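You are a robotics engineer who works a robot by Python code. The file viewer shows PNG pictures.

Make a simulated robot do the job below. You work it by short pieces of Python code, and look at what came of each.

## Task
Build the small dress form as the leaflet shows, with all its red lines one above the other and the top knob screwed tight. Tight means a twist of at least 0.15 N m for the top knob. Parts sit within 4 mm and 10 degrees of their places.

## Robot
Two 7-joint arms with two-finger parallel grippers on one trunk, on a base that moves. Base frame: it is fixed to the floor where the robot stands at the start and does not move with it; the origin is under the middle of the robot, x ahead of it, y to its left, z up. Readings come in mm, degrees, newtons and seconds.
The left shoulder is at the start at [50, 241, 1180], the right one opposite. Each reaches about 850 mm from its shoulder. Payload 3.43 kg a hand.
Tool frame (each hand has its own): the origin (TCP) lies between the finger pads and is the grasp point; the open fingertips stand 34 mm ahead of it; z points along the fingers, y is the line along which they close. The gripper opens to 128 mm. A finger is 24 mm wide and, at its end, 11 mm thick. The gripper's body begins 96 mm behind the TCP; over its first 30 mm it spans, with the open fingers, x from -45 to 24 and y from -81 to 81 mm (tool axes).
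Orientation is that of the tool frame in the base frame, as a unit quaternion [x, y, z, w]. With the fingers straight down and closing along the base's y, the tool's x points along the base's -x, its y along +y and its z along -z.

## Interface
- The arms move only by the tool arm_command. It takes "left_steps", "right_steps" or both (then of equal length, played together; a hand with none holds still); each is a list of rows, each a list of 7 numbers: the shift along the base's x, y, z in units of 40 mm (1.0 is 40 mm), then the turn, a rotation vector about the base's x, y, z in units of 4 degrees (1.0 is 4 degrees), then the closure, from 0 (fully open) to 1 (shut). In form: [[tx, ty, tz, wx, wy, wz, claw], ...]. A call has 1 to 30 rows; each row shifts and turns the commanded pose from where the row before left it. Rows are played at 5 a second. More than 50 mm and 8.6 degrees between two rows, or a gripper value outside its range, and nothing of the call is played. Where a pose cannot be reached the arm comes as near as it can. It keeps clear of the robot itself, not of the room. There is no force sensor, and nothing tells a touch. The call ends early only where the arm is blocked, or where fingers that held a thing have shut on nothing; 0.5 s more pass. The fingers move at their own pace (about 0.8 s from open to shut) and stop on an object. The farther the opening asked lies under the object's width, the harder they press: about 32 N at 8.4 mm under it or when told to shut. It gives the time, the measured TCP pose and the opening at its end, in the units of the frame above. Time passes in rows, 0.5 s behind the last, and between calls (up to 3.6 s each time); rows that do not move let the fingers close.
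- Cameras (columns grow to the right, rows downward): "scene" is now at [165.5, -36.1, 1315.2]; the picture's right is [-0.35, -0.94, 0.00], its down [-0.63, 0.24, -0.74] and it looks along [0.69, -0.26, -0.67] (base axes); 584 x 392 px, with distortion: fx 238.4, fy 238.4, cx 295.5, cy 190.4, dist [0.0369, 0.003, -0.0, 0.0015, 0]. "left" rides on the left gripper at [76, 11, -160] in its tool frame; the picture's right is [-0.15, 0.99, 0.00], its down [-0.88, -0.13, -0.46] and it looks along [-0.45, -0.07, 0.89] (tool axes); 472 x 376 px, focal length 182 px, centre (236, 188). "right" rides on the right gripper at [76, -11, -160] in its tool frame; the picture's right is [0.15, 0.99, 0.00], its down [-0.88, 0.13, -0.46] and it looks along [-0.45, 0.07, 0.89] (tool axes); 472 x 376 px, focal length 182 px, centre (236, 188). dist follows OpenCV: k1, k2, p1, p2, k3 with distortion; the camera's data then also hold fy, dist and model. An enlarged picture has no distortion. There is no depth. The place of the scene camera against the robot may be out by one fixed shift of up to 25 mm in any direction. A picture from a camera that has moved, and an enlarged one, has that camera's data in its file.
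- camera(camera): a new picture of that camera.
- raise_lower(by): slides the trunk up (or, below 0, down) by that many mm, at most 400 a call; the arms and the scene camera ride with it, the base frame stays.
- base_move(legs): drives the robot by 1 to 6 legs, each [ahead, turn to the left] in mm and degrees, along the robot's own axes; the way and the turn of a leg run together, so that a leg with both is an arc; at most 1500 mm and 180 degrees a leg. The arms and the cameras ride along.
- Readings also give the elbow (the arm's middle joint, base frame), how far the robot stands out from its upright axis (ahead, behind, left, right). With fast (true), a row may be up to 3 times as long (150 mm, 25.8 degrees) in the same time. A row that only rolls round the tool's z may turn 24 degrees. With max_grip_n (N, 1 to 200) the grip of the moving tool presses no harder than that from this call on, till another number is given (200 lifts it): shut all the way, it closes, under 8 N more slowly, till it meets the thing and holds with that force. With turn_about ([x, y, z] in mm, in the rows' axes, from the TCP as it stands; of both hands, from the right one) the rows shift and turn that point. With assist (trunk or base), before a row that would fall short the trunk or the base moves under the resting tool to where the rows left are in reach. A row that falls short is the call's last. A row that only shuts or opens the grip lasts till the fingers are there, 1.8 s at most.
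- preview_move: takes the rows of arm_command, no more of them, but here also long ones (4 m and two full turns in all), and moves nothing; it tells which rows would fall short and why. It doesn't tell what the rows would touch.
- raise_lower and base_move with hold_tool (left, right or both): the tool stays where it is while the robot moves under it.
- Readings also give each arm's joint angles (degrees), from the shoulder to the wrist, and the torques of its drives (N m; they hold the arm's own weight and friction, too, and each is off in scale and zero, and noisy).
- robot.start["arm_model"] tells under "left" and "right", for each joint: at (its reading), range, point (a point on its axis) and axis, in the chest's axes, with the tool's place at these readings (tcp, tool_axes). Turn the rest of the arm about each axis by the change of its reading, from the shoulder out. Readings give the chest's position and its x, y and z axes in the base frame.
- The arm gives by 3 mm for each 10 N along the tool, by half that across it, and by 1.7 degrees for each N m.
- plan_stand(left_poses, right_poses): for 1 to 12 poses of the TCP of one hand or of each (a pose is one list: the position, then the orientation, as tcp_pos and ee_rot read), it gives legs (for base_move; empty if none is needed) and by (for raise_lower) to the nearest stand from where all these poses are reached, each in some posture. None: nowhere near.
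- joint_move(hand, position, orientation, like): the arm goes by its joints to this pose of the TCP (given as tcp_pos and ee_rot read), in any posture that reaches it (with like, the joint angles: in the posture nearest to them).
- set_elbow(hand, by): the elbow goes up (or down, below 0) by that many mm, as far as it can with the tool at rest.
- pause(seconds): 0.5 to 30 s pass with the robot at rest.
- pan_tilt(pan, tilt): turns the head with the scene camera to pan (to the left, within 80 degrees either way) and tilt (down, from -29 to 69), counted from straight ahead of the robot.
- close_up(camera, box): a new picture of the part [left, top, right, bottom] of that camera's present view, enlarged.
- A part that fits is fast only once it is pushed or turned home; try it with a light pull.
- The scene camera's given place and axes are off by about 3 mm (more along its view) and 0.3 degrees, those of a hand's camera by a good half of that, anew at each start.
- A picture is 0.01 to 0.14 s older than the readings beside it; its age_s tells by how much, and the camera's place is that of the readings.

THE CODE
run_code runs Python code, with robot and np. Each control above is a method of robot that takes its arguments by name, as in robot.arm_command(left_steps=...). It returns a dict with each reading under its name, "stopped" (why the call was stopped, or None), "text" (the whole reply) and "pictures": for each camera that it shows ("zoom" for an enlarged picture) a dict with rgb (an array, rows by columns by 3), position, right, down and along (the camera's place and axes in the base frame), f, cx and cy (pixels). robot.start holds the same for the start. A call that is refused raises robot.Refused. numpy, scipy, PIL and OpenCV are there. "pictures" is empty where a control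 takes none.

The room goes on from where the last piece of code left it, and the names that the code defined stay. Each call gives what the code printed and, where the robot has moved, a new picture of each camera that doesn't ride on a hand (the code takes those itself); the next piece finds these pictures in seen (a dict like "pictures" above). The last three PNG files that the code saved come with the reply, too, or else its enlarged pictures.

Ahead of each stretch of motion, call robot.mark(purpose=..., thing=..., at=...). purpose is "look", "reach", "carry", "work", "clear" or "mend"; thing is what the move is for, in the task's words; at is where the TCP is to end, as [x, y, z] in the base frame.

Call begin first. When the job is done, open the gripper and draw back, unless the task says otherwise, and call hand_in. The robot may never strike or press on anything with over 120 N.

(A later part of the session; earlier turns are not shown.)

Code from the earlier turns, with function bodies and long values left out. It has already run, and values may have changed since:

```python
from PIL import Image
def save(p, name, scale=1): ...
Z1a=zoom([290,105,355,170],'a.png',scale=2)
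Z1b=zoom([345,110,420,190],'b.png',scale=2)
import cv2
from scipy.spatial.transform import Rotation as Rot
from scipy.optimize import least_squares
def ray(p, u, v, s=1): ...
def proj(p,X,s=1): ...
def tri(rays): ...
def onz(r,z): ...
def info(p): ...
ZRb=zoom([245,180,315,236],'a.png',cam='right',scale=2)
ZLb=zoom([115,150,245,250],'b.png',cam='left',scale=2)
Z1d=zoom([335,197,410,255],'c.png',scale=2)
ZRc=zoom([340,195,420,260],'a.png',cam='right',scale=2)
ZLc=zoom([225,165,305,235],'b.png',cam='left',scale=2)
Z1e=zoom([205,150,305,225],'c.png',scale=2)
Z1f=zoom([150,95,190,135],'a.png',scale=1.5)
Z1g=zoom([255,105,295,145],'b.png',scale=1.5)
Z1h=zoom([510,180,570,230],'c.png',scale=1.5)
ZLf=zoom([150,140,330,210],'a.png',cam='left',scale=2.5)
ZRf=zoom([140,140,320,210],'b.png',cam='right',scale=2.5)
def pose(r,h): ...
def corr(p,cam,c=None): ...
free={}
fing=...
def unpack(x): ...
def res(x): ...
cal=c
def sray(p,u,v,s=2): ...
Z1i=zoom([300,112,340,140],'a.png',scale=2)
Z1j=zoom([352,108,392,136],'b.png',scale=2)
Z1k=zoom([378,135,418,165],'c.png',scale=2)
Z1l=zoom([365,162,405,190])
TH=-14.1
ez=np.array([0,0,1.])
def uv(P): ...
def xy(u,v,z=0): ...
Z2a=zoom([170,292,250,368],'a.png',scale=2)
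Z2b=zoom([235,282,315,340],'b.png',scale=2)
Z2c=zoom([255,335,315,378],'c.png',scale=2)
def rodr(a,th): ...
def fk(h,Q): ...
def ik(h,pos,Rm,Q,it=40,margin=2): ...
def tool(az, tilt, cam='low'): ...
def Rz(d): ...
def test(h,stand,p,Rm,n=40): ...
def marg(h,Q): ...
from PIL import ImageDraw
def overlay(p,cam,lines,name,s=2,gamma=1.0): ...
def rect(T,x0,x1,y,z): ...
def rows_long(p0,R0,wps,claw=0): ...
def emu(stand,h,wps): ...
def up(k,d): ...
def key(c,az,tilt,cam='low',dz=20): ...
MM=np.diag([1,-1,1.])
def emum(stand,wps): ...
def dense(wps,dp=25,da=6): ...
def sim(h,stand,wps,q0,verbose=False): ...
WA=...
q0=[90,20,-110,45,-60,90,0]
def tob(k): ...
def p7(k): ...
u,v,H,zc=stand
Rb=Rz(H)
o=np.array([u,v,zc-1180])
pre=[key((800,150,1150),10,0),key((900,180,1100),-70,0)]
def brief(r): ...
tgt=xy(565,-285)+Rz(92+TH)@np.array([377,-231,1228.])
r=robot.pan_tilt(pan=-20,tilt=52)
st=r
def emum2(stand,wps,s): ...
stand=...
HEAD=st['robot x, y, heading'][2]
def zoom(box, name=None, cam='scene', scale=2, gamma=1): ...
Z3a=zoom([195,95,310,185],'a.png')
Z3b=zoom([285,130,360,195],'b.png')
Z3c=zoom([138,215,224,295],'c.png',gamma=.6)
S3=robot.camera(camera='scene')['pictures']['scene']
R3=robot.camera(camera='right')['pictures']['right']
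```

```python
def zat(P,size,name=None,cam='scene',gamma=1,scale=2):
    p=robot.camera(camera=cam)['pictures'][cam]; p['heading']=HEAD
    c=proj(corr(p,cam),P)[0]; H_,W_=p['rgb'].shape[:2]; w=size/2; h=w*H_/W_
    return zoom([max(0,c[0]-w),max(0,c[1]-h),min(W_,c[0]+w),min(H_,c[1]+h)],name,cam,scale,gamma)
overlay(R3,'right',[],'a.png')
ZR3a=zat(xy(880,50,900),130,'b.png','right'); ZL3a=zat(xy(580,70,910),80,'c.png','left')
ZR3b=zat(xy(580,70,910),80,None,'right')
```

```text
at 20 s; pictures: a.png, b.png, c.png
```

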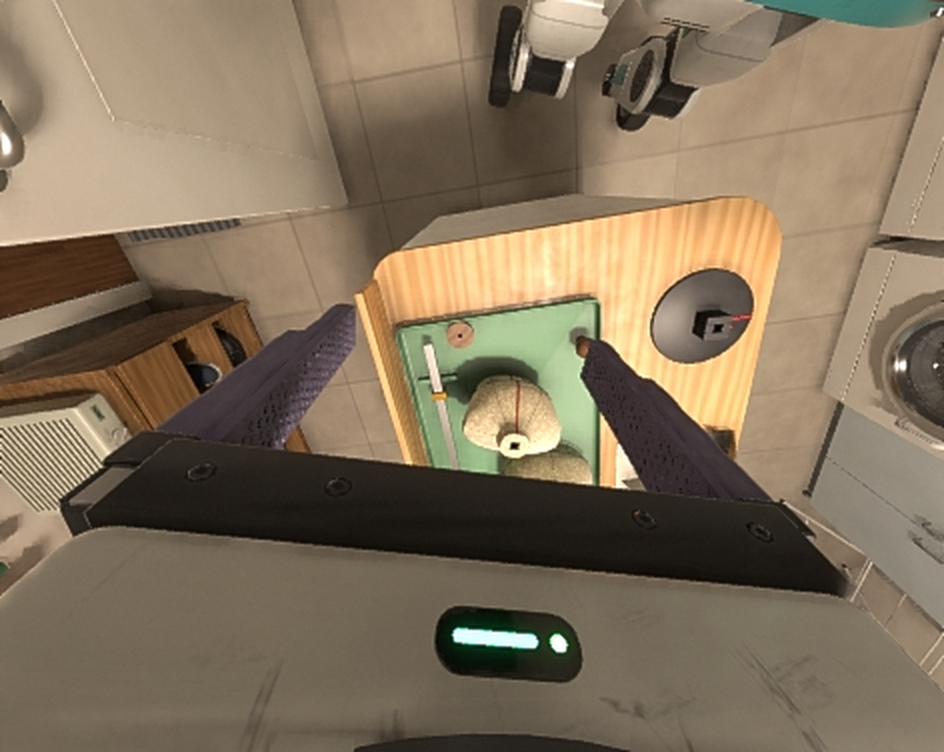

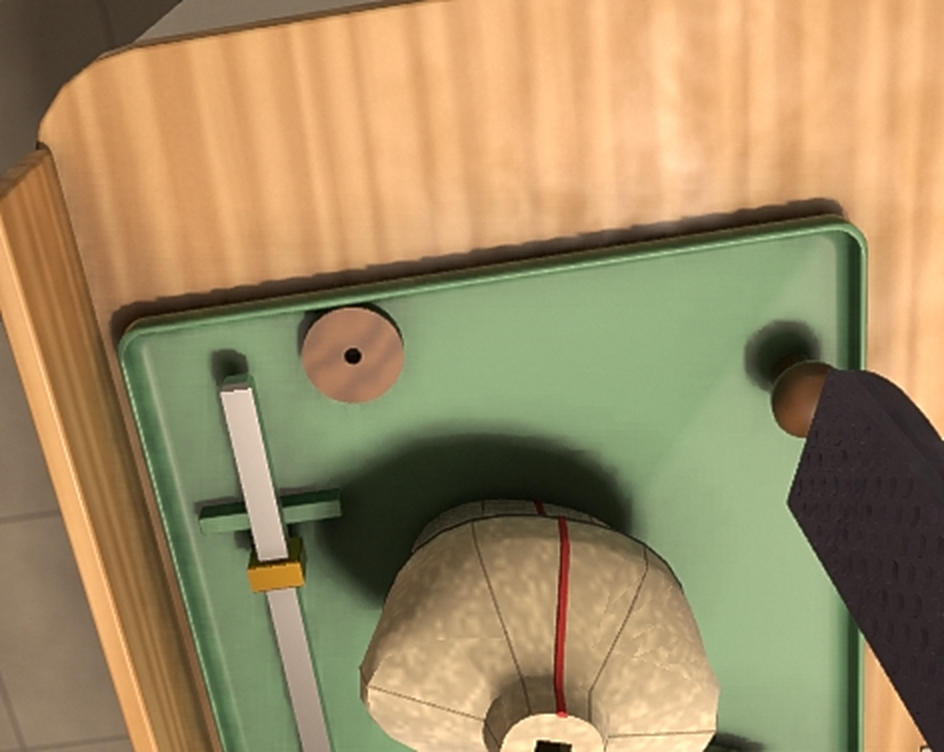

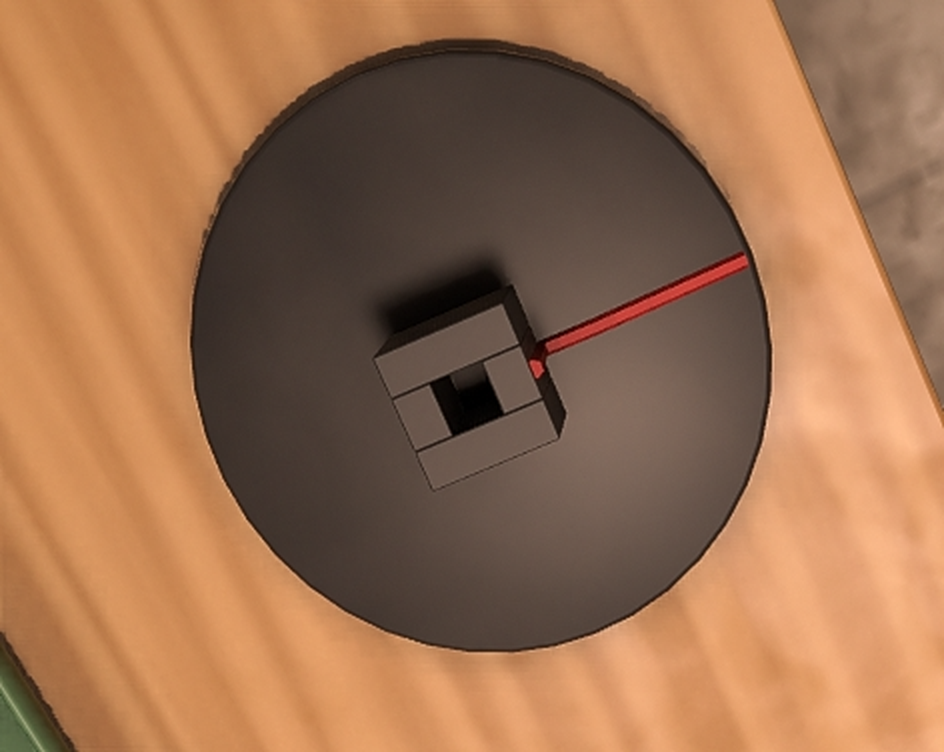

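```python
overlay(ZR3b,'right',[],'c.png')
tgt=xy(556,-359)+Rz(101+TH)@np.array([377,-231,1228.])
robot.mark(purpose='reach', thing='pole', at=[float(a) for a in tgt])
st=robot.base_move(legs=[[0,28.6]]); print(st['text']); HEAD=st['robot x, y, heading'][2]
print(uv(list(st['robot x, y, heading'][:2])+[0]), HEAD-TH)
def cam(c,name=None,**k):
    p=robot.camera(camera=c)['pictures'][c]; p['heading']=HEAD; p['cam']=c
    if name: overlay(p,c,[],name,**k)
    return p
R4=cam('right','a.png'); L4=cam('left','b.png')
```

```text
time_s: 22.3
left_tcp_pos: [316.3, -64.5, 1263.1]
left_ee_rot: [-0.69, 0.724, 0.0, 0.0]
left_opening: 128.1
left_joint angles: [118.6, 33.2, -78.6, 90.5, -63.4, 115.2, -114.1]
left_joint torques: [10.27, -1.69, 4.19, -2.87, -0.07, 0.21, 0.0]
left_elbow: [73.4, -177.6, 1363.3]
right_tcp_pos: [702.9, -120.0, 1227.8]
right_ee_rot: [-0.688, 0.725, 0.0, 0.001]
right_opening: 127.9
right_joint angles: [-26.5, 136.5, 53.3, 105.5, 133.4, -92.7, 48.2]
right_joint torques: [6.77, 2.86, 5.83, -4.94, 0.01, 0.14, -0.01]
right_elbow: [902.3, -340.5, 1434.9]
trunk travel left (down, up): [-401.0, 0.0]
robot x, y, heading: [453.1, -481.0, 87.0]
stands out: [456.0, 280.0, 461.0, 517.0]
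chest position: [453.4, -485.0, 1229.9]
chest axes: [[0.0506, 0.9987, 0.0], [-0.9987, 0.0506, 0.0006], [0.0006, -0.0001, 1.0]]
head pan, tilt: [-20.0, 51.9]
[ 556.63 -356.13    0.  ] 101.1
at 22 s; pictures: scene, c.png, a.png, b.png
```

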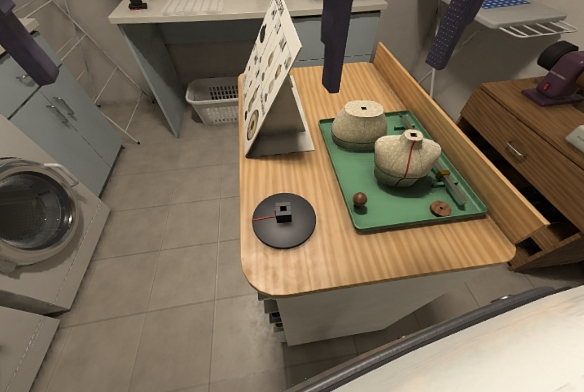

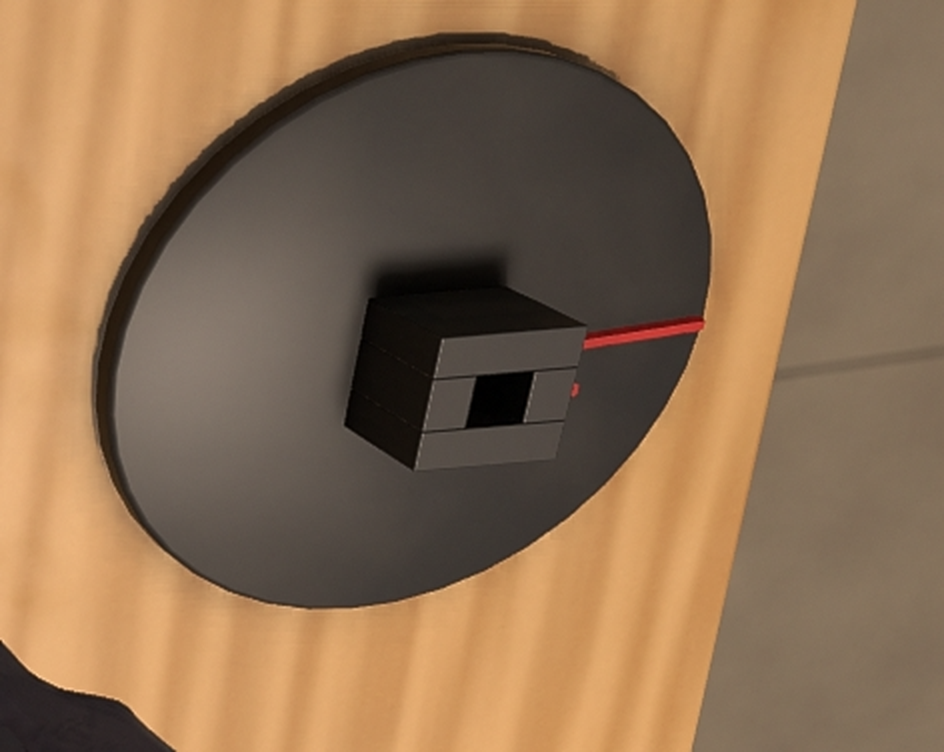

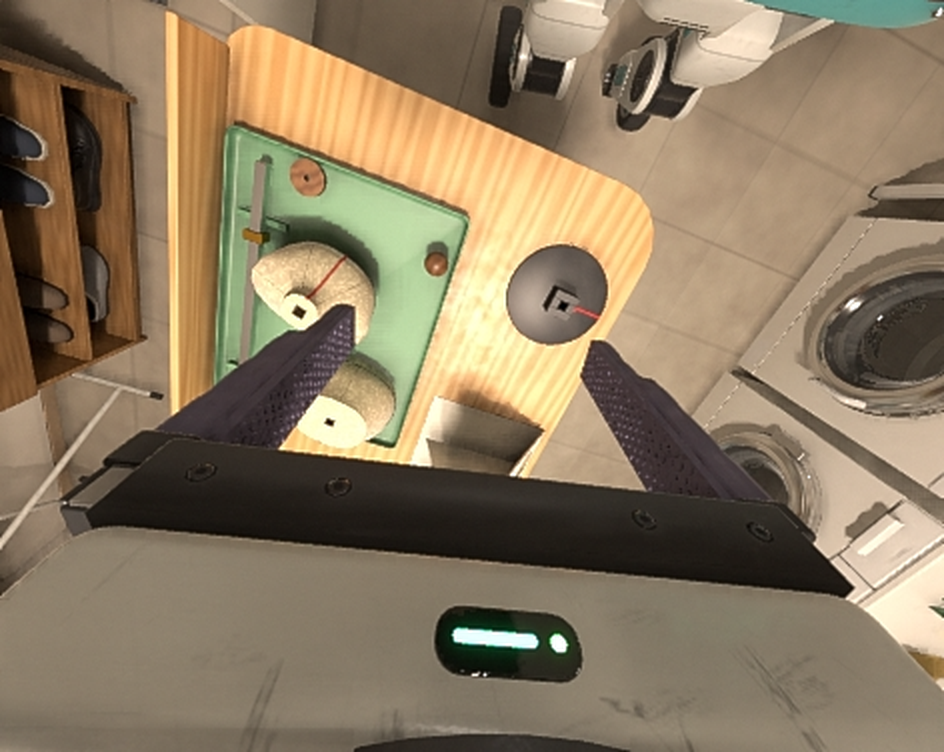

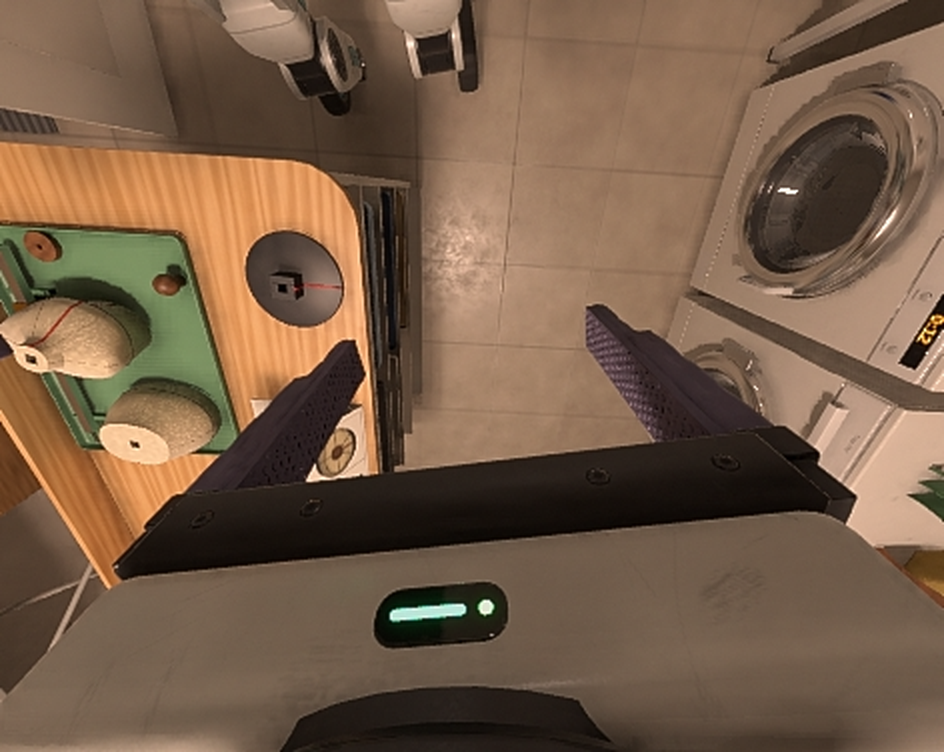

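```python
from scipy import ndimage as ndi
from scipy.optimize import minimize
def grads(p,sig=1.0):
    a=np.sqrt(p['rgb'].astype(float)+4)*16
    return ndi.gaussian_filter(a,(sig,sig,0),order=(0,1,0)),ndi.gaussian_filter(a,(sig,sig,0),order=(1,0,0))
def samples(q,lines,step=2.0):
    P=[];N=[]
    for L in lines:
        U=proj(q,np.array(L))
        for a,b in zip(U[:-1],U[1:]):
            l=np.linalg.norm(b-a)
            if l<1e-6: continue
            n=max(1,int(l/step)); t=(np.arange(n)+.5)/n
            P.append(a+(b-a)*t[:,None]); N.append(np.tile([(b-a)[1]/l,-(b-a)[0]/l],(n,1)))
    return np.concatenate(P),np.concatenate(N)
def escore(G,P,N):
    gx,gy=G; m=(P[:,0:1].astype(np.float32),P[:,1:2].astype(np.float32))
    g=cv2.remap(gx,m[0],m[1],cv2.INTER_CUBIC)[:,0]*N[:,:1]+cv2.remap(gy,m[0],m[1],cv2.INTER_CUBIC)[:,0]*N[:,1:]
    return np.sqrt(np.linalg.norm(g,axis=1)).mean()
def match(p,lines,ref,rad=25):
    q=corr(p,p['cam']); P,N=samples(q,lines); G=grads(p,1.5)
    best=max(((escore(G,P+[dx,dy],N),dx,dy) for dx in range(-rad,rad+1,2) for dy in range(-rad,rad+1,2)))
    G=grads(p,1.0); x0=np.array(best[1:],float)
    s=minimize(lambda d:-escore(G,P+d,N),x0,method='Nelder-Mead',options={'initial_simplex':x0+np.array([[0,0],[1,0],[0,1.]]),'xatol':.03})
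    return proj(q,ref)[0]+s.x, P+s.x
def montage(items,name,size=230,cols=5):
    W_=Image.new('RGB',(size*cols,size*((len(items)+cols-1)//cols)))
    for i,(p,P) in enumerate(items):
        c=(P.max(0)+P.min(0))/2; r=np.ptp(P,axis=0).max()*.65+6; a=(255*(p['rgb']/255.)**.7).astype(np.uint8)
        im=Image.fromarray(a).transform((size,size),Image.EXTENT,(c[0]-r+.5,c[1]-r+.5,c[0]+r+.5,c[1]+r+.5),Image.BICUBIC); d=ImageDraw.Draw(im)
        for x,y in (P-c+r)*size/(2*r): d.point((x,y),fill=(0,255,0))
        W_.paste(im,(size*(i%cols),size*(i//cols)))
    W_.save(name)
def square(c,w,az,R=None):
    R=Rz(az) if R is None else R
    return [np.array(c)+R@np.array([a,b,0])*w/2 for a,b in [(1,1),(-1,1),(-1,-1),(1,-1),(1,1)]]
def circle(c,r,n=36,R=np.eye(3)): return [np.array(c)+R@np.array([r*np.cos(t),r*np.sin(t),0]) for t in np.linspace(0,2*np.pi,n+1)]
for p in (Z1a,Z1b,Z1d,Z1e,Z1f,Z1g,Z1h,Z1i,Z1j,Z1k,Z1l,Z2a,Z2b,Z2c): p['cam']='scene'
for p in (ZRb,ZRc,ZRf): p['cam']='right'
for p in (ZLb,ZLc,ZLf): p['cam']='left'
def cr(p,u,v,s=2): return ray(corr(p,p['cam']),u,v,s)
SOCK=np.array([579.9,-74.7,925.2])
HIP,e=tri([cr(Z1i,488,403),cr(Z3a,346,148)]); print(HIP,e)
NECK,e=tri([cr(Z1j,576,333),cr(Z3a,771,256)]); print(NECK,e)
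CAP,e=tri([cr(Z1k,757,494),cr(Z3b,588,588),cr(ZR3a,352,356)]); print(CAP,e)
for nm,p,qs,z in [('hip',Z1i,[(410,408),(470,368),(567,398),(507,439)],HIP[2]),('hip',Z3a,[(319,143),(361,131),(373,154),(330,166)],HIP[2]),('neck',Z1j,[(492,334),(554,298),(661,333),(599,369)],NECK[2]),('neck',Z3a,[(740,247),(791,235),(802,264),(750,276)],NECK[2]),('sock',ZL3a,[(429,382),(483,361),(504,415),(452,436)],925),('socko',ZL3a,[(374,357),(504,302),(559,438),(433,490)],925),('socko',Z3c,[(409,258),(575,176),(625,300),(458,388)],925)]:
    C=np.array([onz(cr(p,*q),z) for q in qs]); E=np.roll(C,-1,0)-C
    print(nm,C.mean(0),np.linalg.norm(E,axis=1),np.degrees(np.arctan2(E[:,1],E[:,0]))%90)
V={}
for c in ('scene','left','right'):
    for nm,P in (('sock',SOCK),('hip',HIP),('neck',NECK),('cap',CAP),('knob',xy(751,77,905))):
        V[nm,c]=zat(P,75 if c!='scene' else 90,None,c)
```

```text
[869.07  96.96 980.93] [0.85, 0.85]
[ 876.91  -62.67 1011.32] [0.98, 0.98]
[ 905.08 -188.42  893.52] [1.65, 3.63, 2.54]
hip [867.22  96.38 980.93] [12.47 12.84 12.58 12.84] [65.94 64.51 65.94 64.02]
hip [869.81  98.15 980.93] [12.66 12.72 12.77 12.51] [66.12 63.71 65.17 63.19]
neck [ 874.56  -62.93 1011.32] [12.54 12.77 12.42 12.64] [57.9  56.99 57.33 57.53]
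neck [ 878.21  -61.26 1011.32] [13.54 12.34 13.59 12.18] [59.26 53.81 58.59 53.56]
sock [580.98 -71.71 925.  ] [13.15 12.52 12.87 12.73] [70.43 69.91 71.37 71.17]
socko [580.76 -71.77 925.  ] [31.76 31.56 31.53 31.64] [71.81 71.2  71.98 71.61]
socko [580.13 -69.88 925.  ] [31.72 31.18 31.11 31.56] [71.32 71.39 72.02 72.5 ]
at 22 s; pictures: 219_zoom.png, 221_zoom.png, 223_zoom.png
```

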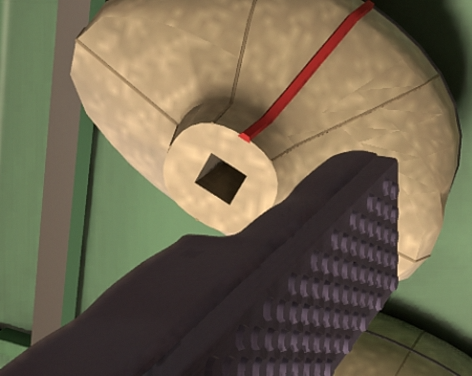

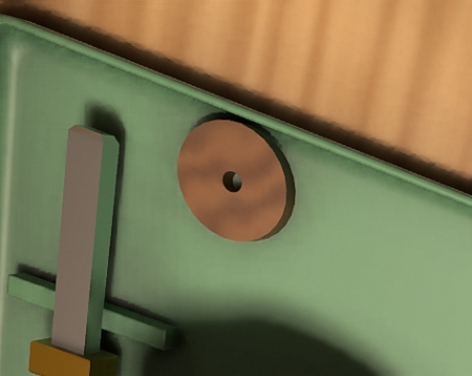

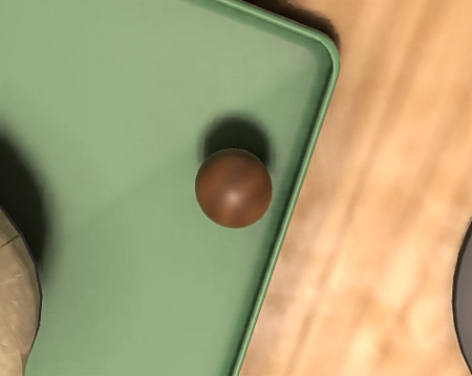

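```python
MOD={'sock':lambda c:[square(c,31.6,-18.2),square(c,12.7,-18.2)],'hip':lambda c:[square(c,12.7,65)],'neck':lambda c:[square(c,12.7,57)],'cap':lambda c:[circle(c,3.2),circle(c,18.3)]}
EST={'sock':SOCK,'hip':HIP,'neck':NECK,'cap':CAP}
views=[('sock',ZRb,'R0'),('sock',Z1d,'S1'),('sock',Z3c,'S3'),('sock',ZL3a,'L3'),('sock',ZR3b,'R3'),('hip',Z1i,'S1'),('hip',Z2a,'S2'),('hip',Z3a,'S3'),('neck',Z1j,'S1'),('neck',Z2b,'S2'),('neck',Z3a,'S3'),('cap',Z1k,'S1'),('cap',Z2b,'S2'),('cap',Z3b,'S3'),('cap',ZR3a,'R3')]
views+=[(n,V[n,c],c[0].upper()+'4') for n in MOD for c in('scene','left','right')]
OBS=[];items=[]
for n,p,g in views:
    q,P=match(p,MOD[n](EST[n]),EST[n],rad=34); OBS.append((n,p,g,q)); items.append((p,P))
montage(items,'a.png',170,7)
ZP4s=zat(xy(970,190,900),150,'b.png','scene'); ZP4r=zat(xy(970,190,900),150,'c.png','right')
```

```text
at 22 s; pictures: a.png, b.png, c.png
```

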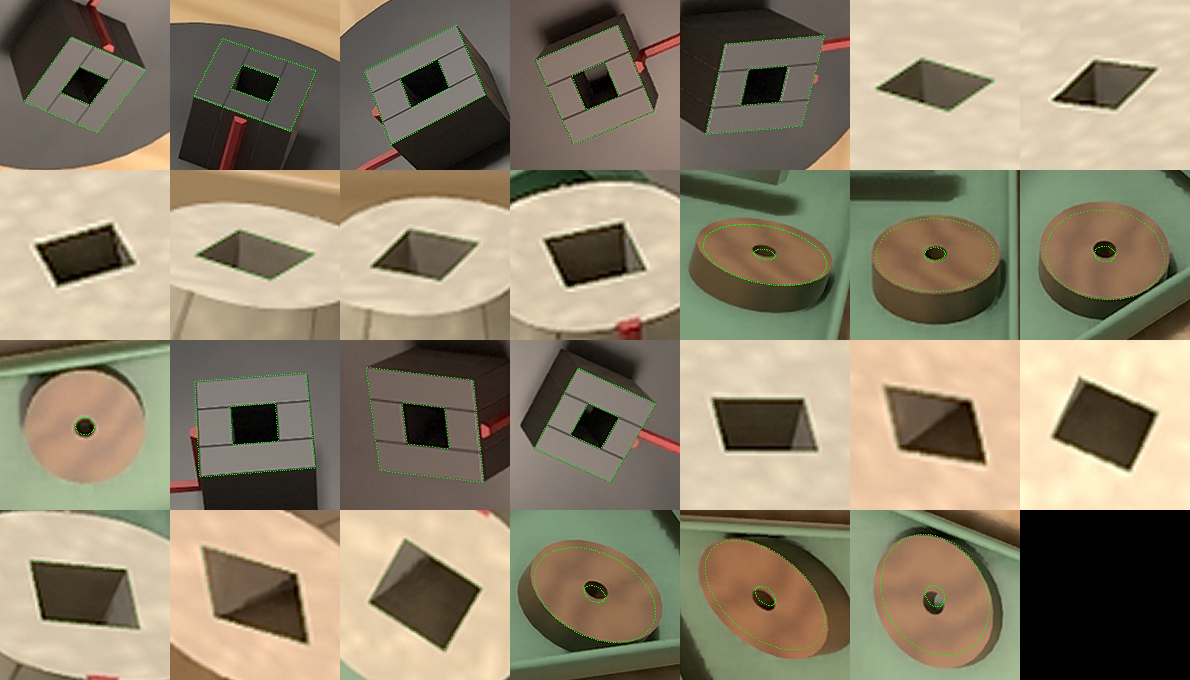

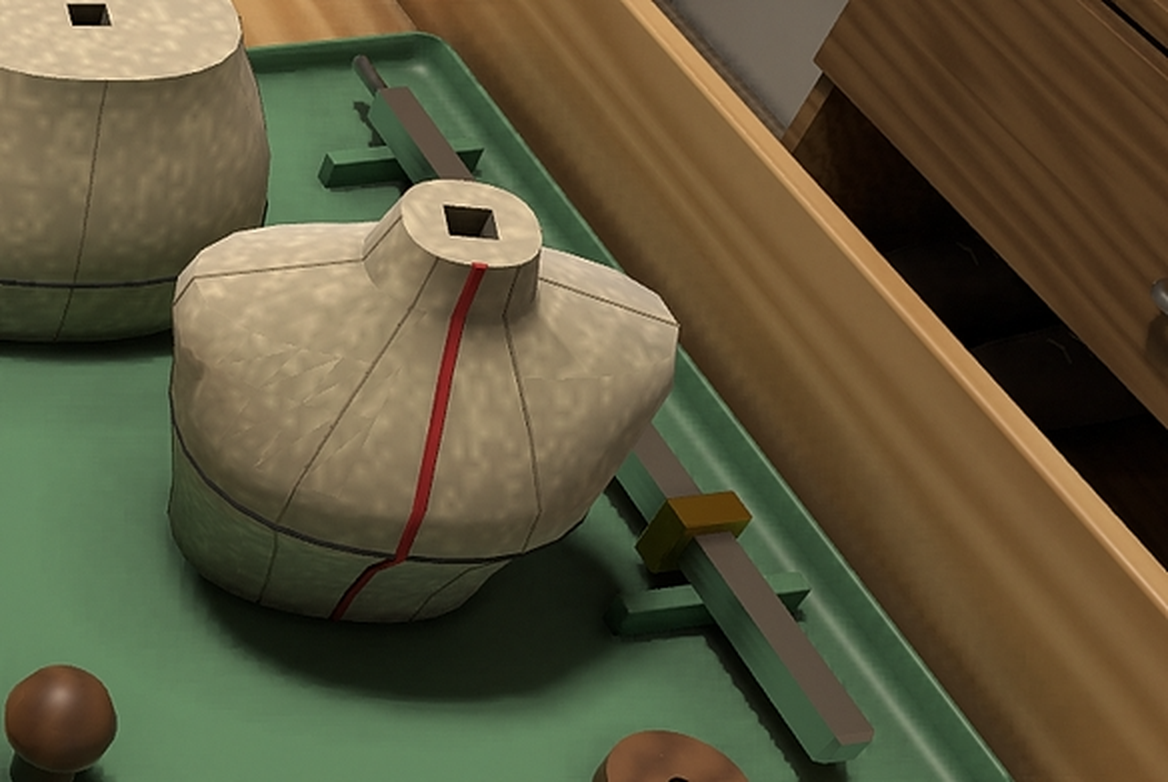

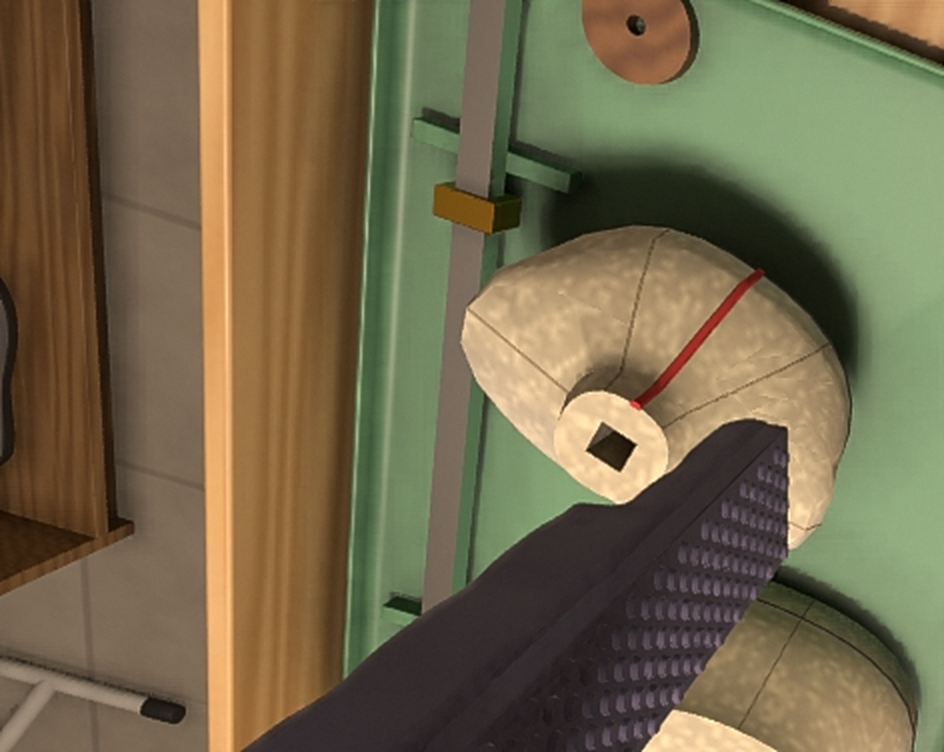

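```python
MOD['cap']=lambda c:[circle(c,3.4),circle(c,20)]
OBS=[o for o in OBS if o[0]!='cap']; items=[]
for n,p,g in views:
    if n=='cap':
        q,P=match(p,MOD[n](EST[n]),EST[n],rad=34); OBS.append((n,p,g,q)); items.append((p,P))
montage(items,'a.png',170,7)
def add(n,p,g,u,v,s=2): OBS.append((n,p,g,(np.array([u,v])+.5)/s-.5))
for n,L in {'colA':[(446,209),(666,499),(493,233),(305,585)],'colB':[(521,171),(734,491),(434,214),(251,591)],'colC':[(553,196),(751,517),(435,184),(248,567)],'colD':[(478,239),(686,528),(495,205),(301,560)]}.items():
    for (p,g),q in zip([(Z3b,'S3'),(ZP4s,'S4'),(ZP4r,'R4'),(ZR3a,'R3')],L): add(n,p,g,*q)
add('shA',Z3a,'S3',711,128);add('shA',ZP4s,'S4',377,90);add('shB',Z3a,'S3',737,118);add('shB',ZP4s,'S4',405,87)
add('endA',Z3b,'S3',734,447);add('endA',Z1k,'S1',812,248);add('endA',Z2b,'S2',905,332);add('endA',V['cap','right'],'R4',101,139,1)
add('ball',Z1b,'S1',594,636);add('ball',ZP4s,'S4',61,717);add('ball',V['knob','right'],'R4',233.5,188,1);add('ball',Z2c,'S2',516,358)
gname={'left':'L0','right':'R0','scene':'S1'}
for n in free:
    if n[0]!='b':
        for p,c,q,s in free[n]: add(n,p,gname[c],*q,s)
KNOWN=[]
def pert(q,d):
    q=dict(q); R=Rot.from_rotvec(np.radians(d[3:])).as_matrix(); q['position']=q['position']+d[:3]
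    for k in('right','down','along'): q[k]=R@q[k]
    return q
def BA(verbose=True):
    global cal,GP,PT,FG
    pn=sorted({o[0] for o in OBS}); gn=sorted({o[2] for o in OBS}|{o[2] for o in KNOWN})
    X0=[tri([ray(corr(p,p['cam']),*q) for n,p,g,q in OBS if n==m])[0] for m in pn]
    def un(x):
        return {'scene':x[:9],'left':x[9:15],'right':x[15:21]},x[21:24],x[24:27],dict(zip(gn,x[27:27+6*len(gn)].reshape(-1,6))),dict(zip(pn,x[27+6*len(gn):].reshape(-1,3)))
    def res(x):
        c,fg,od,G,X=un(x); out=[]; cache={}
        def cq(p,g):
            if id(p) not in cache: cache[id(p)]=pert(corr(p,p['cam'],c[p['cam']]),G[g])
            return cache[id(p)]
        for n,p,g,q in OBS:
            P=X[n]
            if g[1:] in('0','1','2'): P=Rz(od[2])@P+[od[0],od[1],0]
            out+=list((proj(cq(p,g),P)[0]-q)/0.8)
        for P,p,g,q in KNOWN: out+=list((proj(cq(p,g),P)[0]-q)/2)
        out.append(X['tile'][2]/2)
        for p,cm,q,s,(t,R),sx,sy in fing:
            P=t+R.apply([sx*fg[0],sy*fg[1],fg[2]]); qq=corr(p,cm,c[cm])
            if cm=='scene': qq=pert(qq,G['S1'])
            out+=list((proj(qq,P,s)[0]-q)/(10 if cm=='scene' else 3))
        out+=list(c['scene'][:3]/3)+list(c['scene'][3:6]/.3)+list(c['scene'][6:]/12)
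        for h in('left','right'): out+=list(c[h][:3]/1.7)+list(c[h][3:6]/.2)
        out+=list((fg-[11.5,64.5,33.7])/[.7,.7,.7])+list(od/[4,4,.3])
        for g in gn: out+=list(G[g]/[.4,.4,.4,.1,.1,.1])
        return np.array(out)
    x0=np.r_[cal['scene'],cal['left'],cal['right'],11.5,64.5,33.7,np.zeros(3+6*len(gn)),np.ravel(X0)]
    sol=least_squares(res,x0,method='lm',max_nfev=None,xtol=1e-4,ftol=1e-4)
    cal,FG,od,GP,PT=un(sol.x); sd=un(np.sqrt(np.diag(np.linalg.inv(sol.jac.T@sol.jac))))
    print(cal,FG,od,sol.cost,len(sol.fun)-len(x0)); print(sd[0])
    if verbose:
        for n in pn:
            if n not in free: print(n,PT[n],uv(PT[n]),sd[4][n])
import time;t0=time.time();BA();print(time.time()-t0); print(GP)
```

```text
{'scene': array([  6.67,   2.24,   1.4 ,  -0.02,   0.21,   0.45,  -0.85,   2.81, -11.11]), 'left': array([ 2.42,  0.13, -1.55,  0.06, -0.11, -0.08]), 'right': array([-1.91, -1.57,  1.53,  0.03,  0.19, -0.  ])} [11.47 64.91 33.57] [ 0.28 -1.4  -0.04] 44.88079764937672 127
{'scene': array([1.55, 1.49, 1.47, 0.1 , 0.1 , 0.08, 1.29, 1.63, 1.79]), 'left': array([0.47, 0.52, 0.91, 0.1 , 0.1 , 0.09]), 'right': array([0.46, 0.52, 0.81, 0.11, 0.1 , 0.08])}
ball [ 746.35 -107.86  910.42] [750.14  77.21 910.42] [0.69 0.71 1.2 ]
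cap [ 905.26 -189.11  892.53] [924.05  37.12 892.53] [0.88 0.78 1.38]
colA [ 961.06 -112.01  912.69] [959.4  125.49 912.69] [1.19 1.02 1.66]
colB [ 983.16 -117.1   911.42] [982.07 125.94 911.42] [1.27 1.03 1.7 ]
colC [ 979.5  -127.98  912.31] [981.17 114.49 912.31] [1.24 1.   1.68]
colD [ 958.14 -122.96  912.29] [959.23 114.17 912.29] [1.17 0.99 1.64]
endA [ 945.11 -197.6   906.29] [964.78  38.6  906.29] [1.   0.81 1.43]
hip [873.59  98.44 977.8 ] [823.29 308.3  977.8 ] [0.91 0.97 1.23]
neck [ 881.89  -62.65 1008.06] [ 870.58  154.08 1008.06] [0.8  0.79 1.14]
shA [1030.8   106.23  899.31] [973.87 354.15 899.31] [6.13 5.61 5.39]
shB [1039.88  101.67  900.77] [983.78 351.94 900.77] [6.25 5.56 5.39]
sock [579.94 -73.01 924.1 ] [580.26  70.48 924.1 ] [0.61 0.66 1.04]
2.2756574153900146
{'L0': array([-0.05, -0.06, -0.02, -0.  , -0.04, -0.03]), 'L3': array([-0.15, -0.09, -0.04, -0.05,  0.09, -0.  ]), 'L4': array([ 0.12,  0.14,  0.12,  0.01, -0.11, -0.04]), 'R0': array([ 0.06, -0.13,  0.03, -0.03,  0.03, -0.08]), 'R3': array([-0.1 ,  0.08,  0.08,  0.06,  0.06,  0.04]), 'R4': array([-0.21,  0.36,  0.08,  0.12,  0.09,  0.02]), 'S1': array([ 0.22,  0.12,  0.12,  0.07, -0.02,  0.04]), 'S2': array([ 0.09,  0.21, -0.17,  0.03,  0.12,  0.11]), 'S3': array([ 0.33,  0.01,  0.14,  0.03, -0.13, -0.09]), 'S4': array([ 0.02, -0.5 , -0.09, -0.05, -0.06, -0.07])}
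at 22 s; pictures: a.png
```

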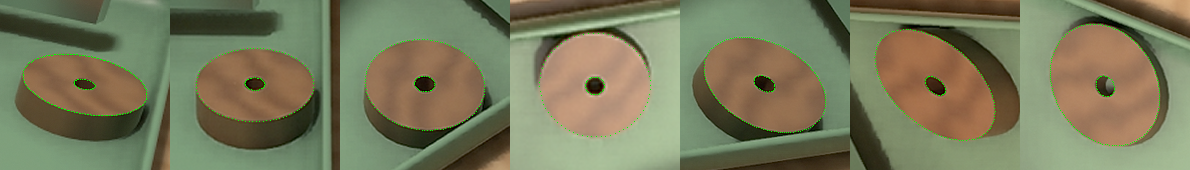

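```python
import inspect
def BA(verbose=True):
    global cal,GP,PT,FG
    pn=sorted({o[0] for o in OBS}); gn=sorted({o[2] for o in OBS}|{o[2] for o in KNOWN})
    X0=[tri([ray(corr(p,p['cam']),*q) for n,p,g,q in OBS if n==m])[0] for m in pn]
    def un(x):
        return {'scene':x[:9],'left':x[9:15],'right':x[15:21]},x[21:24],x[24:27],dict(zip(gn,x[27:27+6*len(gn)].reshape(-1,6))),dict(zip(pn,x[27+6*len(gn):].reshape(-1,3)))
    def res(x):
        c,fg,od,G,X=un(x); out=[]; cache={}
        def cq(p,g):
            if id(p) not in cache: cache[id(p)]=pert(corr(p,p['cam'],c[p['cam']]),G[g])
            return cache[id(p)]
        for n,p,g,q in OBS:
            P=X[n]
            if g[1:] in('0','1','2'): P=Rz(od[2])@P+[od[0],od[1],0]
            out+=list((proj(cq(p,g),P)[0]-q)/0.8)
        for P,p,g,q in KNOWN: out+=list((proj(cq(p,g),P)[0]-q)/2)
        out.append(X['tile'][2]/2)
        for p,cm,q,s,(t,R),sx,sy in fing:
            P=t+R.apply([sx*fg[0],sy*fg[1],fg[2]]); qq=corr(p,cm,c[cm])
            if cm=='scene': qq=pert(qq,G['S1'])
            out+=list((proj(qq,P,s)[0]-q)/(10 if cm=='scene' else 3))
        out+=list(c['scene'][:3]/12)+list(c['scene'][3:6]/.3)+list(c['scene'][6:]/3)
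        for h in('left','right'): out+=list(c[h][:3]/1.7)+list(c[h][3:6]/.2)
        out+=list((fg-[11.5,64.5,33.7])/[.7,.7,.7])+list(od/[4,4,.3])
        for g in gn: out+=list(G[g]/[.4,.4,.4,.1,.1,.1])
        return np.array(out)
    x0=np.r_[cal['scene'],cal['left'],cal['right'],11.5,64.5,33.7,np.zeros(3+6*len(gn)),np.ravel(X0)]
    sol=least_squares(res,x0,method='lm',xtol=1e-5,ftol=1e-5)
    cal,FG,od,GP,PT=un(sol.x); sd=un(np.sqrt(np.diag(np.linalg.inv(sol.jac.T@sol.jac))))
    print(cal,FG,od,sol.cost,len(sol.fun)-len(x0))
    if verbose:
        for n in pn:
            if n not in free: print(n,PT[n],uv(PT[n]),sd[4][n])
BA()
def gr(p,g,u,v,s=2): return ray(pert(corr(p,p['cam']),GP[g]),u,v,s)
for n,p,g,q,z in [('shA',Z3a,'S3',(711,128),906.3),('shB',Z3a,'S3',(737,118),906.3),('shA',ZP4s,'S4',(377,90),906.3),('shB',ZP4s,'S4',(405,87),906.3),('tip',Z3a,'S3',(685,105),900.3),('tip',ZP4s,'S4',(360,61),900.3),('endB',Z3b,'S3',(777,421),906.3),('endface',Z3b,'S3',(759,463),900.3),('e1',ZP4r,'R4',(424,600),906.3),('e2',ZP4r,'R4',(453,580),906.3),('bar2',ZP4s,'S4',(327,154),894),('bar2b',ZP4s,'S4',(334,168),894)]:
    print(n,uv(onz(gr(p,g,*q),z)))
def prof(p,g,c,az,qs,s=2):
    d_=Rz(az)[:,0]; n=Rz(az)[:,1]; out=[]
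    for q in qs:
        o,d=gr(p,g,*q,s); P=o+d*((c-o)@n)/(d@n); out.append((round(float((P-c)@d_),1),round(float(P[2]),1)))
    return out
print('hip back',prof(Z2a,'S2',PT['hip'],245,[(619,209),(626,243),(662,322),(692,400),(704,455),(704,515),(693,550)]))
print('hip back',prof(Z1a,'S1',PT['hip'],245,[(636,296),(640,340),(680,470),(690,547),(683,605),(670,635)]))
print('chest front',prof(Z1b,'S1',PT['neck'],237,[(535,116),(531,170),(602,328),(599,379),(552,420),(520,460),(510,492)]))
print('shoulder',uv(tri([gr(Z3a,'S3',1014,290),gr(ZP4s,'S4',678,325),gr(ZP4r,'R4',469,306)])[0]))
overlay(V['hip','left'],'left',[],'a.png');overlay(V['neck','left'],'left',[],'b.png')
```

```text
{'scene': array([ 7.61,  5.06,  3.69, -0.04,  0.15,  0.44, -0.64,  3.22, -7.15]), 'left': array([ 2.42,  0.25, -1.89,  0.07, -0.1 , -0.08]), 'right': array([-1.97, -1.43,  1.2 ,  0.04,  0.2 , -0.01])} [11.46 64.95 33.33] [ 0.89 -1.47  0.  ] 46.01344589185499 127
ball [ 746.14 -108.14  910.76] [750.    76.89 910.76] [0.69 0.71 1.2 ]
cap [ 905.17 -189.32  892.47] [924.02  36.9  892.47] [0.88 0.77 1.38]
colA [ 960.95 -112.18  912.68] [959.33 125.3  912.68] [1.19 1.01 1.66]
colB [ 983.06 -117.26  911.38] [982.01 125.76 911.38] [1.27 1.03 1.71]
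colC [ 979.41 -128.15  912.27] [981.12 114.31 912.27] [1.24 1.   1.68]
colD [ 958.03 -123.13  912.26] [959.17 113.97 912.26] [1.17 0.98 1.65]
endA [ 945.07 -197.81  906.19] [964.79  38.38 906.19] [1.   0.8  1.44]
hip [873.29  98.22 978.  ] [823.05 308.01 978.  ] [0.91 0.96 1.23]
neck [ 881.74  -62.86 1008.15] [ 870.49  153.83 1008.15] [0.8  0.78 1.14]
shA [1031.13  106.74  898.89] [974.06 354.73 898.89] [6.16 5.65 5.43]
shB [1040.26  102.2   900.33] [984.02 352.55 900.33] [6.29 5.61 5.43]
sock [579.63 -73.24 924.22] [580.01  70.17 924.22] [0.6  0.66 1.04]
shA [968.63 345.52 906.3 ]
shB [979.39 344.93 906.3 ]
shA [966.7  344.48 906.3 ]
shB [978.04 344.53 906.3 ]
tip [973.92 371.46 900.3 ]
tip [973.86 371.09 900.3 ]
endB [976.48  38.46 906.3 ]
endface [969.81  35.75 900.3 ]
e1 [977.62 301.46 906.3 ]
e2 [965.88 286.73 906.3 ]
bar2 [942.45 325.37 894.  ]
bar2b [941.58 316.95 894.  ]
hip back [(39.1, 979.1), (40.8, 969.7), (50.5, 948.9), (58.5, 928.1), (61.4, 913.0), (60.7, 895.9), (57.1, 885.3)]
hip back [(38.9, 978.8), (41.1, 967.3), (56.2, 935.0), (61.3, 913.9), (61.1, 896.0), (58.1, 885.5)]
chest front [(19.8, 1009.1), (22.3, 992.7), (56.1, 952.2), (59.3, 935.8), (47.8, 916.4), (40.6, 898.5), (39.9, 886.0)]
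shoulder [932.1  131.61 981.61]
at 22 s; pictures: a.png, b.png
```

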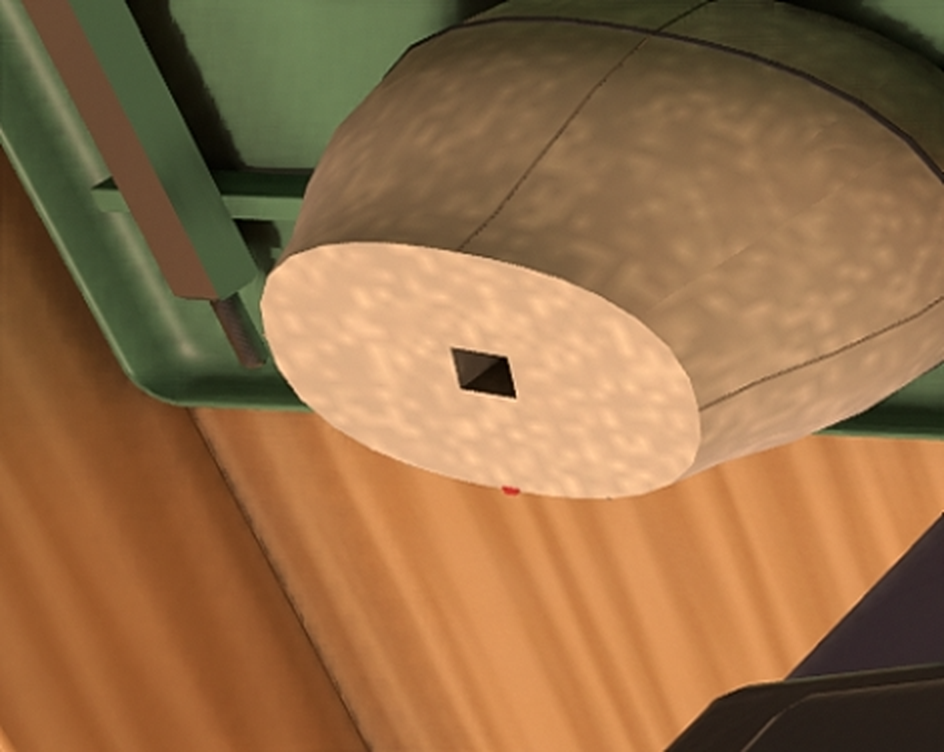

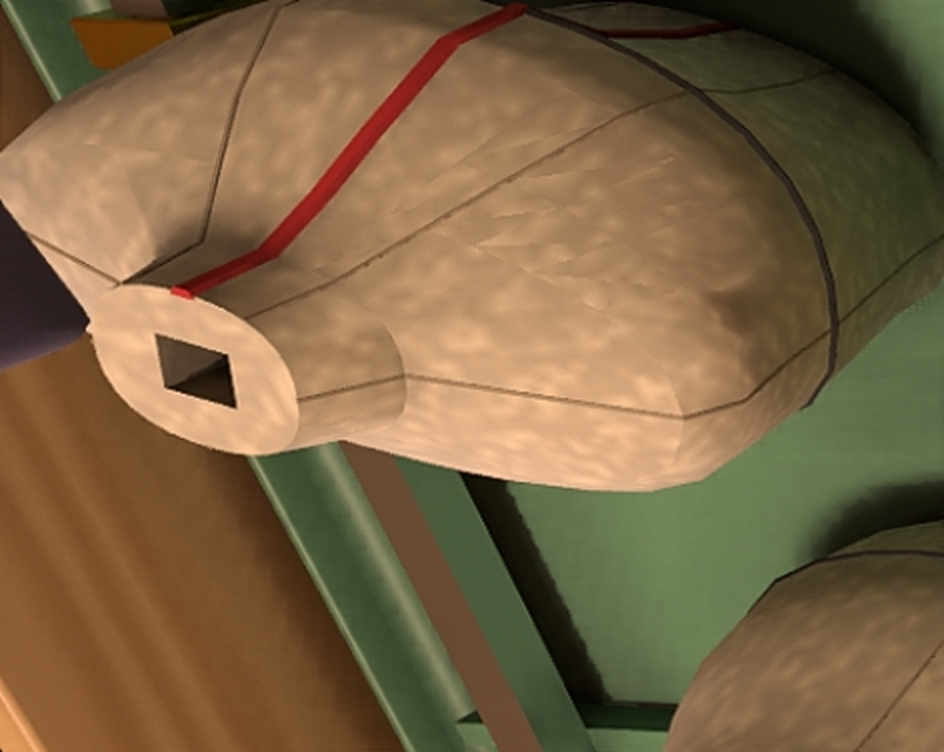

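```python
def chest(s=None):
    s=s or st; return np.array(s['chest position']),Rot.from_matrix(np.array(s['chest axes']).T).as_matrix()
def curstand():
    c,R=chest(); return (*uv(c)[:2],np.degrees(np.arctan2(R[1,0],R[0,0]))-TH,c[2])
def ikb(h,k,q):
    c,R=chest(); Q,e,P=ik(h,R.T@(k[0]-c),R.T@k[1],q); return Q[0],e[0]
def sweep(h,qa,qb):
    c,R=chest(); Q=np.linspace(qa,qb,9); t,Rm,P,A=fk(h,Q)
    for i in range(9): print(uv(R@t[i]+c).round(),uv(R@P[i,5]+c).round(),uv(R@P[i,3]+c).round(),uv(R@Rm[i,:,2]))
print(curstand())
k0=tob(key((950,190,1090),89.6,0,'up',25))
qb,e=ikb('right',k0,[111,52,-120,65,-67,103,16]); print(qb,e)
sweep('right',np.array(st['right_joint angles']),qb)
```

```text
(np.float64(557.893252446325), np.float64(-359.9328810693196), np.float64(101.19953869664143), np.float64(1229.9))
[ 126.94   66.56 -119.24   78.37  -77.43   97.89   20.61] 0.0025214990818643954
[ 711.   54. 1227.] [ 710.   54. 1463.] [ 960. -111. 1435.] [ 0. -0. -1.]
[ 826.  206. 1306.] [ 832.   57. 1488.] [1011. -176. 1424.] [-0.03  0.63 -0.77]
[ 972.  267. 1405.] [ 950.   43. 1477.] [1051. -224. 1384.] [ 0.1   0.95 -0.31]
[1058.  270. 1455.] [1037.   37. 1430.] [1079. -243. 1328.] [0.09 0.99 0.1 ]
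[1041.  274. 1442.] [1077.   53. 1368.] [1090. -233. 1275.] [-0.15  0.94  0.31]
[ 941.  280. 1374.] [1071.   91. 1317.] [1088. -199. 1240.] [-0.55  0.8   0.24]
[ 836.  261. 1259.] [1033.  137. 1297.] [1075. -154. 1233.] [-0.83  0.53 -0.16]
[ 829.  224. 1141.] [ 985.  173. 1310.] [1056. -115. 1257.] [-0.66  0.22 -0.72]
[ 950.  190. 1115.] [ 950.  190. 1351.] [1034.  -95. 1306.] [ 0.  0. -1.]
at 22 s; pictures: none, as the robot has not moved
```

```python
def fl(a): return [float(x) for x in a]
def jm(h,k,q):
    global st
    st=robot.joint_move(hand=h,position=fl(k[0]),orientation=fl(Rot.from_matrix(k[1]).as_quat()),like=fl(q)); return st
robot.mark(purpose='reach',thing='pole',at=fl(xy(971.3,208,924)))
try:
    jm('right',k0,qb); print(st['text'])
except robot.Refused as e: print('REF',e)
```

```text
time_s: 28.7
left_tcp_pos: [316.5, -65.6, 1263.3]
left_ee_rot: [-0.69, 0.724, -0.001, 0.001]
left_opening: 128.1
left_joint angles: [118.7, 33.2, -78.6, 90.3, -63.4, 115.3, -114.1]
left_joint torques: [10.91, -1.68, 4.04, -2.69, -0.01, 0.06, 0.09]
left_elbow: [73.4, -177.6, 1363.3]
right_tcp_pos: [968.1, -47.0, 1116.3]
right_ee_rot: [0.791, 0.612, 0.0, 0.001]
right_opening: 127.9
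right_joint angles: [124.0, 67.3, -114.7, 78.3, -79.2, 99.5, 20.7]
right_joint torques: [7.44, -5.07, 7.47, -0.92, -0.12, 0.08, 0.03]
right_elbow: [981.6, -342.8, 1296.7]
trunk travel left (down, up): [-401.0, 0.0]
robot x, y, heading: [453.1, -481.0, 87.0]
stands out: [562.0, 280.0, 461.0, 581.0]
chest position: [451.9, -483.4, 1229.1]
chest axes: [[0.0501, 0.9987, -0.0001], [-0.9987, 0.0501, 0.0], [0.0, 0.0001, 1.0]]
head pan, tilt: [-19.9, 51.9]
at 29 s; pictures: scene
```

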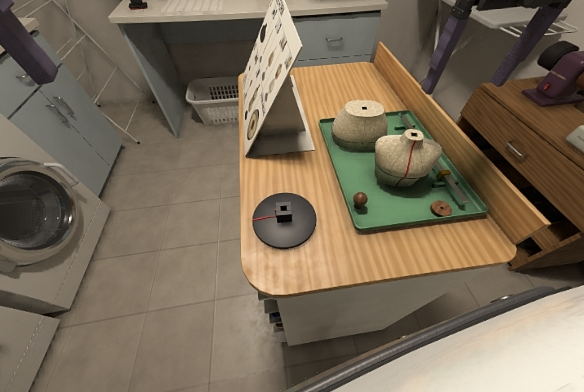

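```python
R5=cam('right','a.png')
Z5h=zat(PT['hip']-ez*30,110,'b.png','right'); Z5p=zat(xy(940,240,920),130,'c.png','right'); Z5n=zat(PT['neck']-ez*30,100,None,'right'); Z5t=zat(xy(972,340,900),70,None,'right')
```

```text
at 29 s; pictures: a.png, b.png, c.png
```

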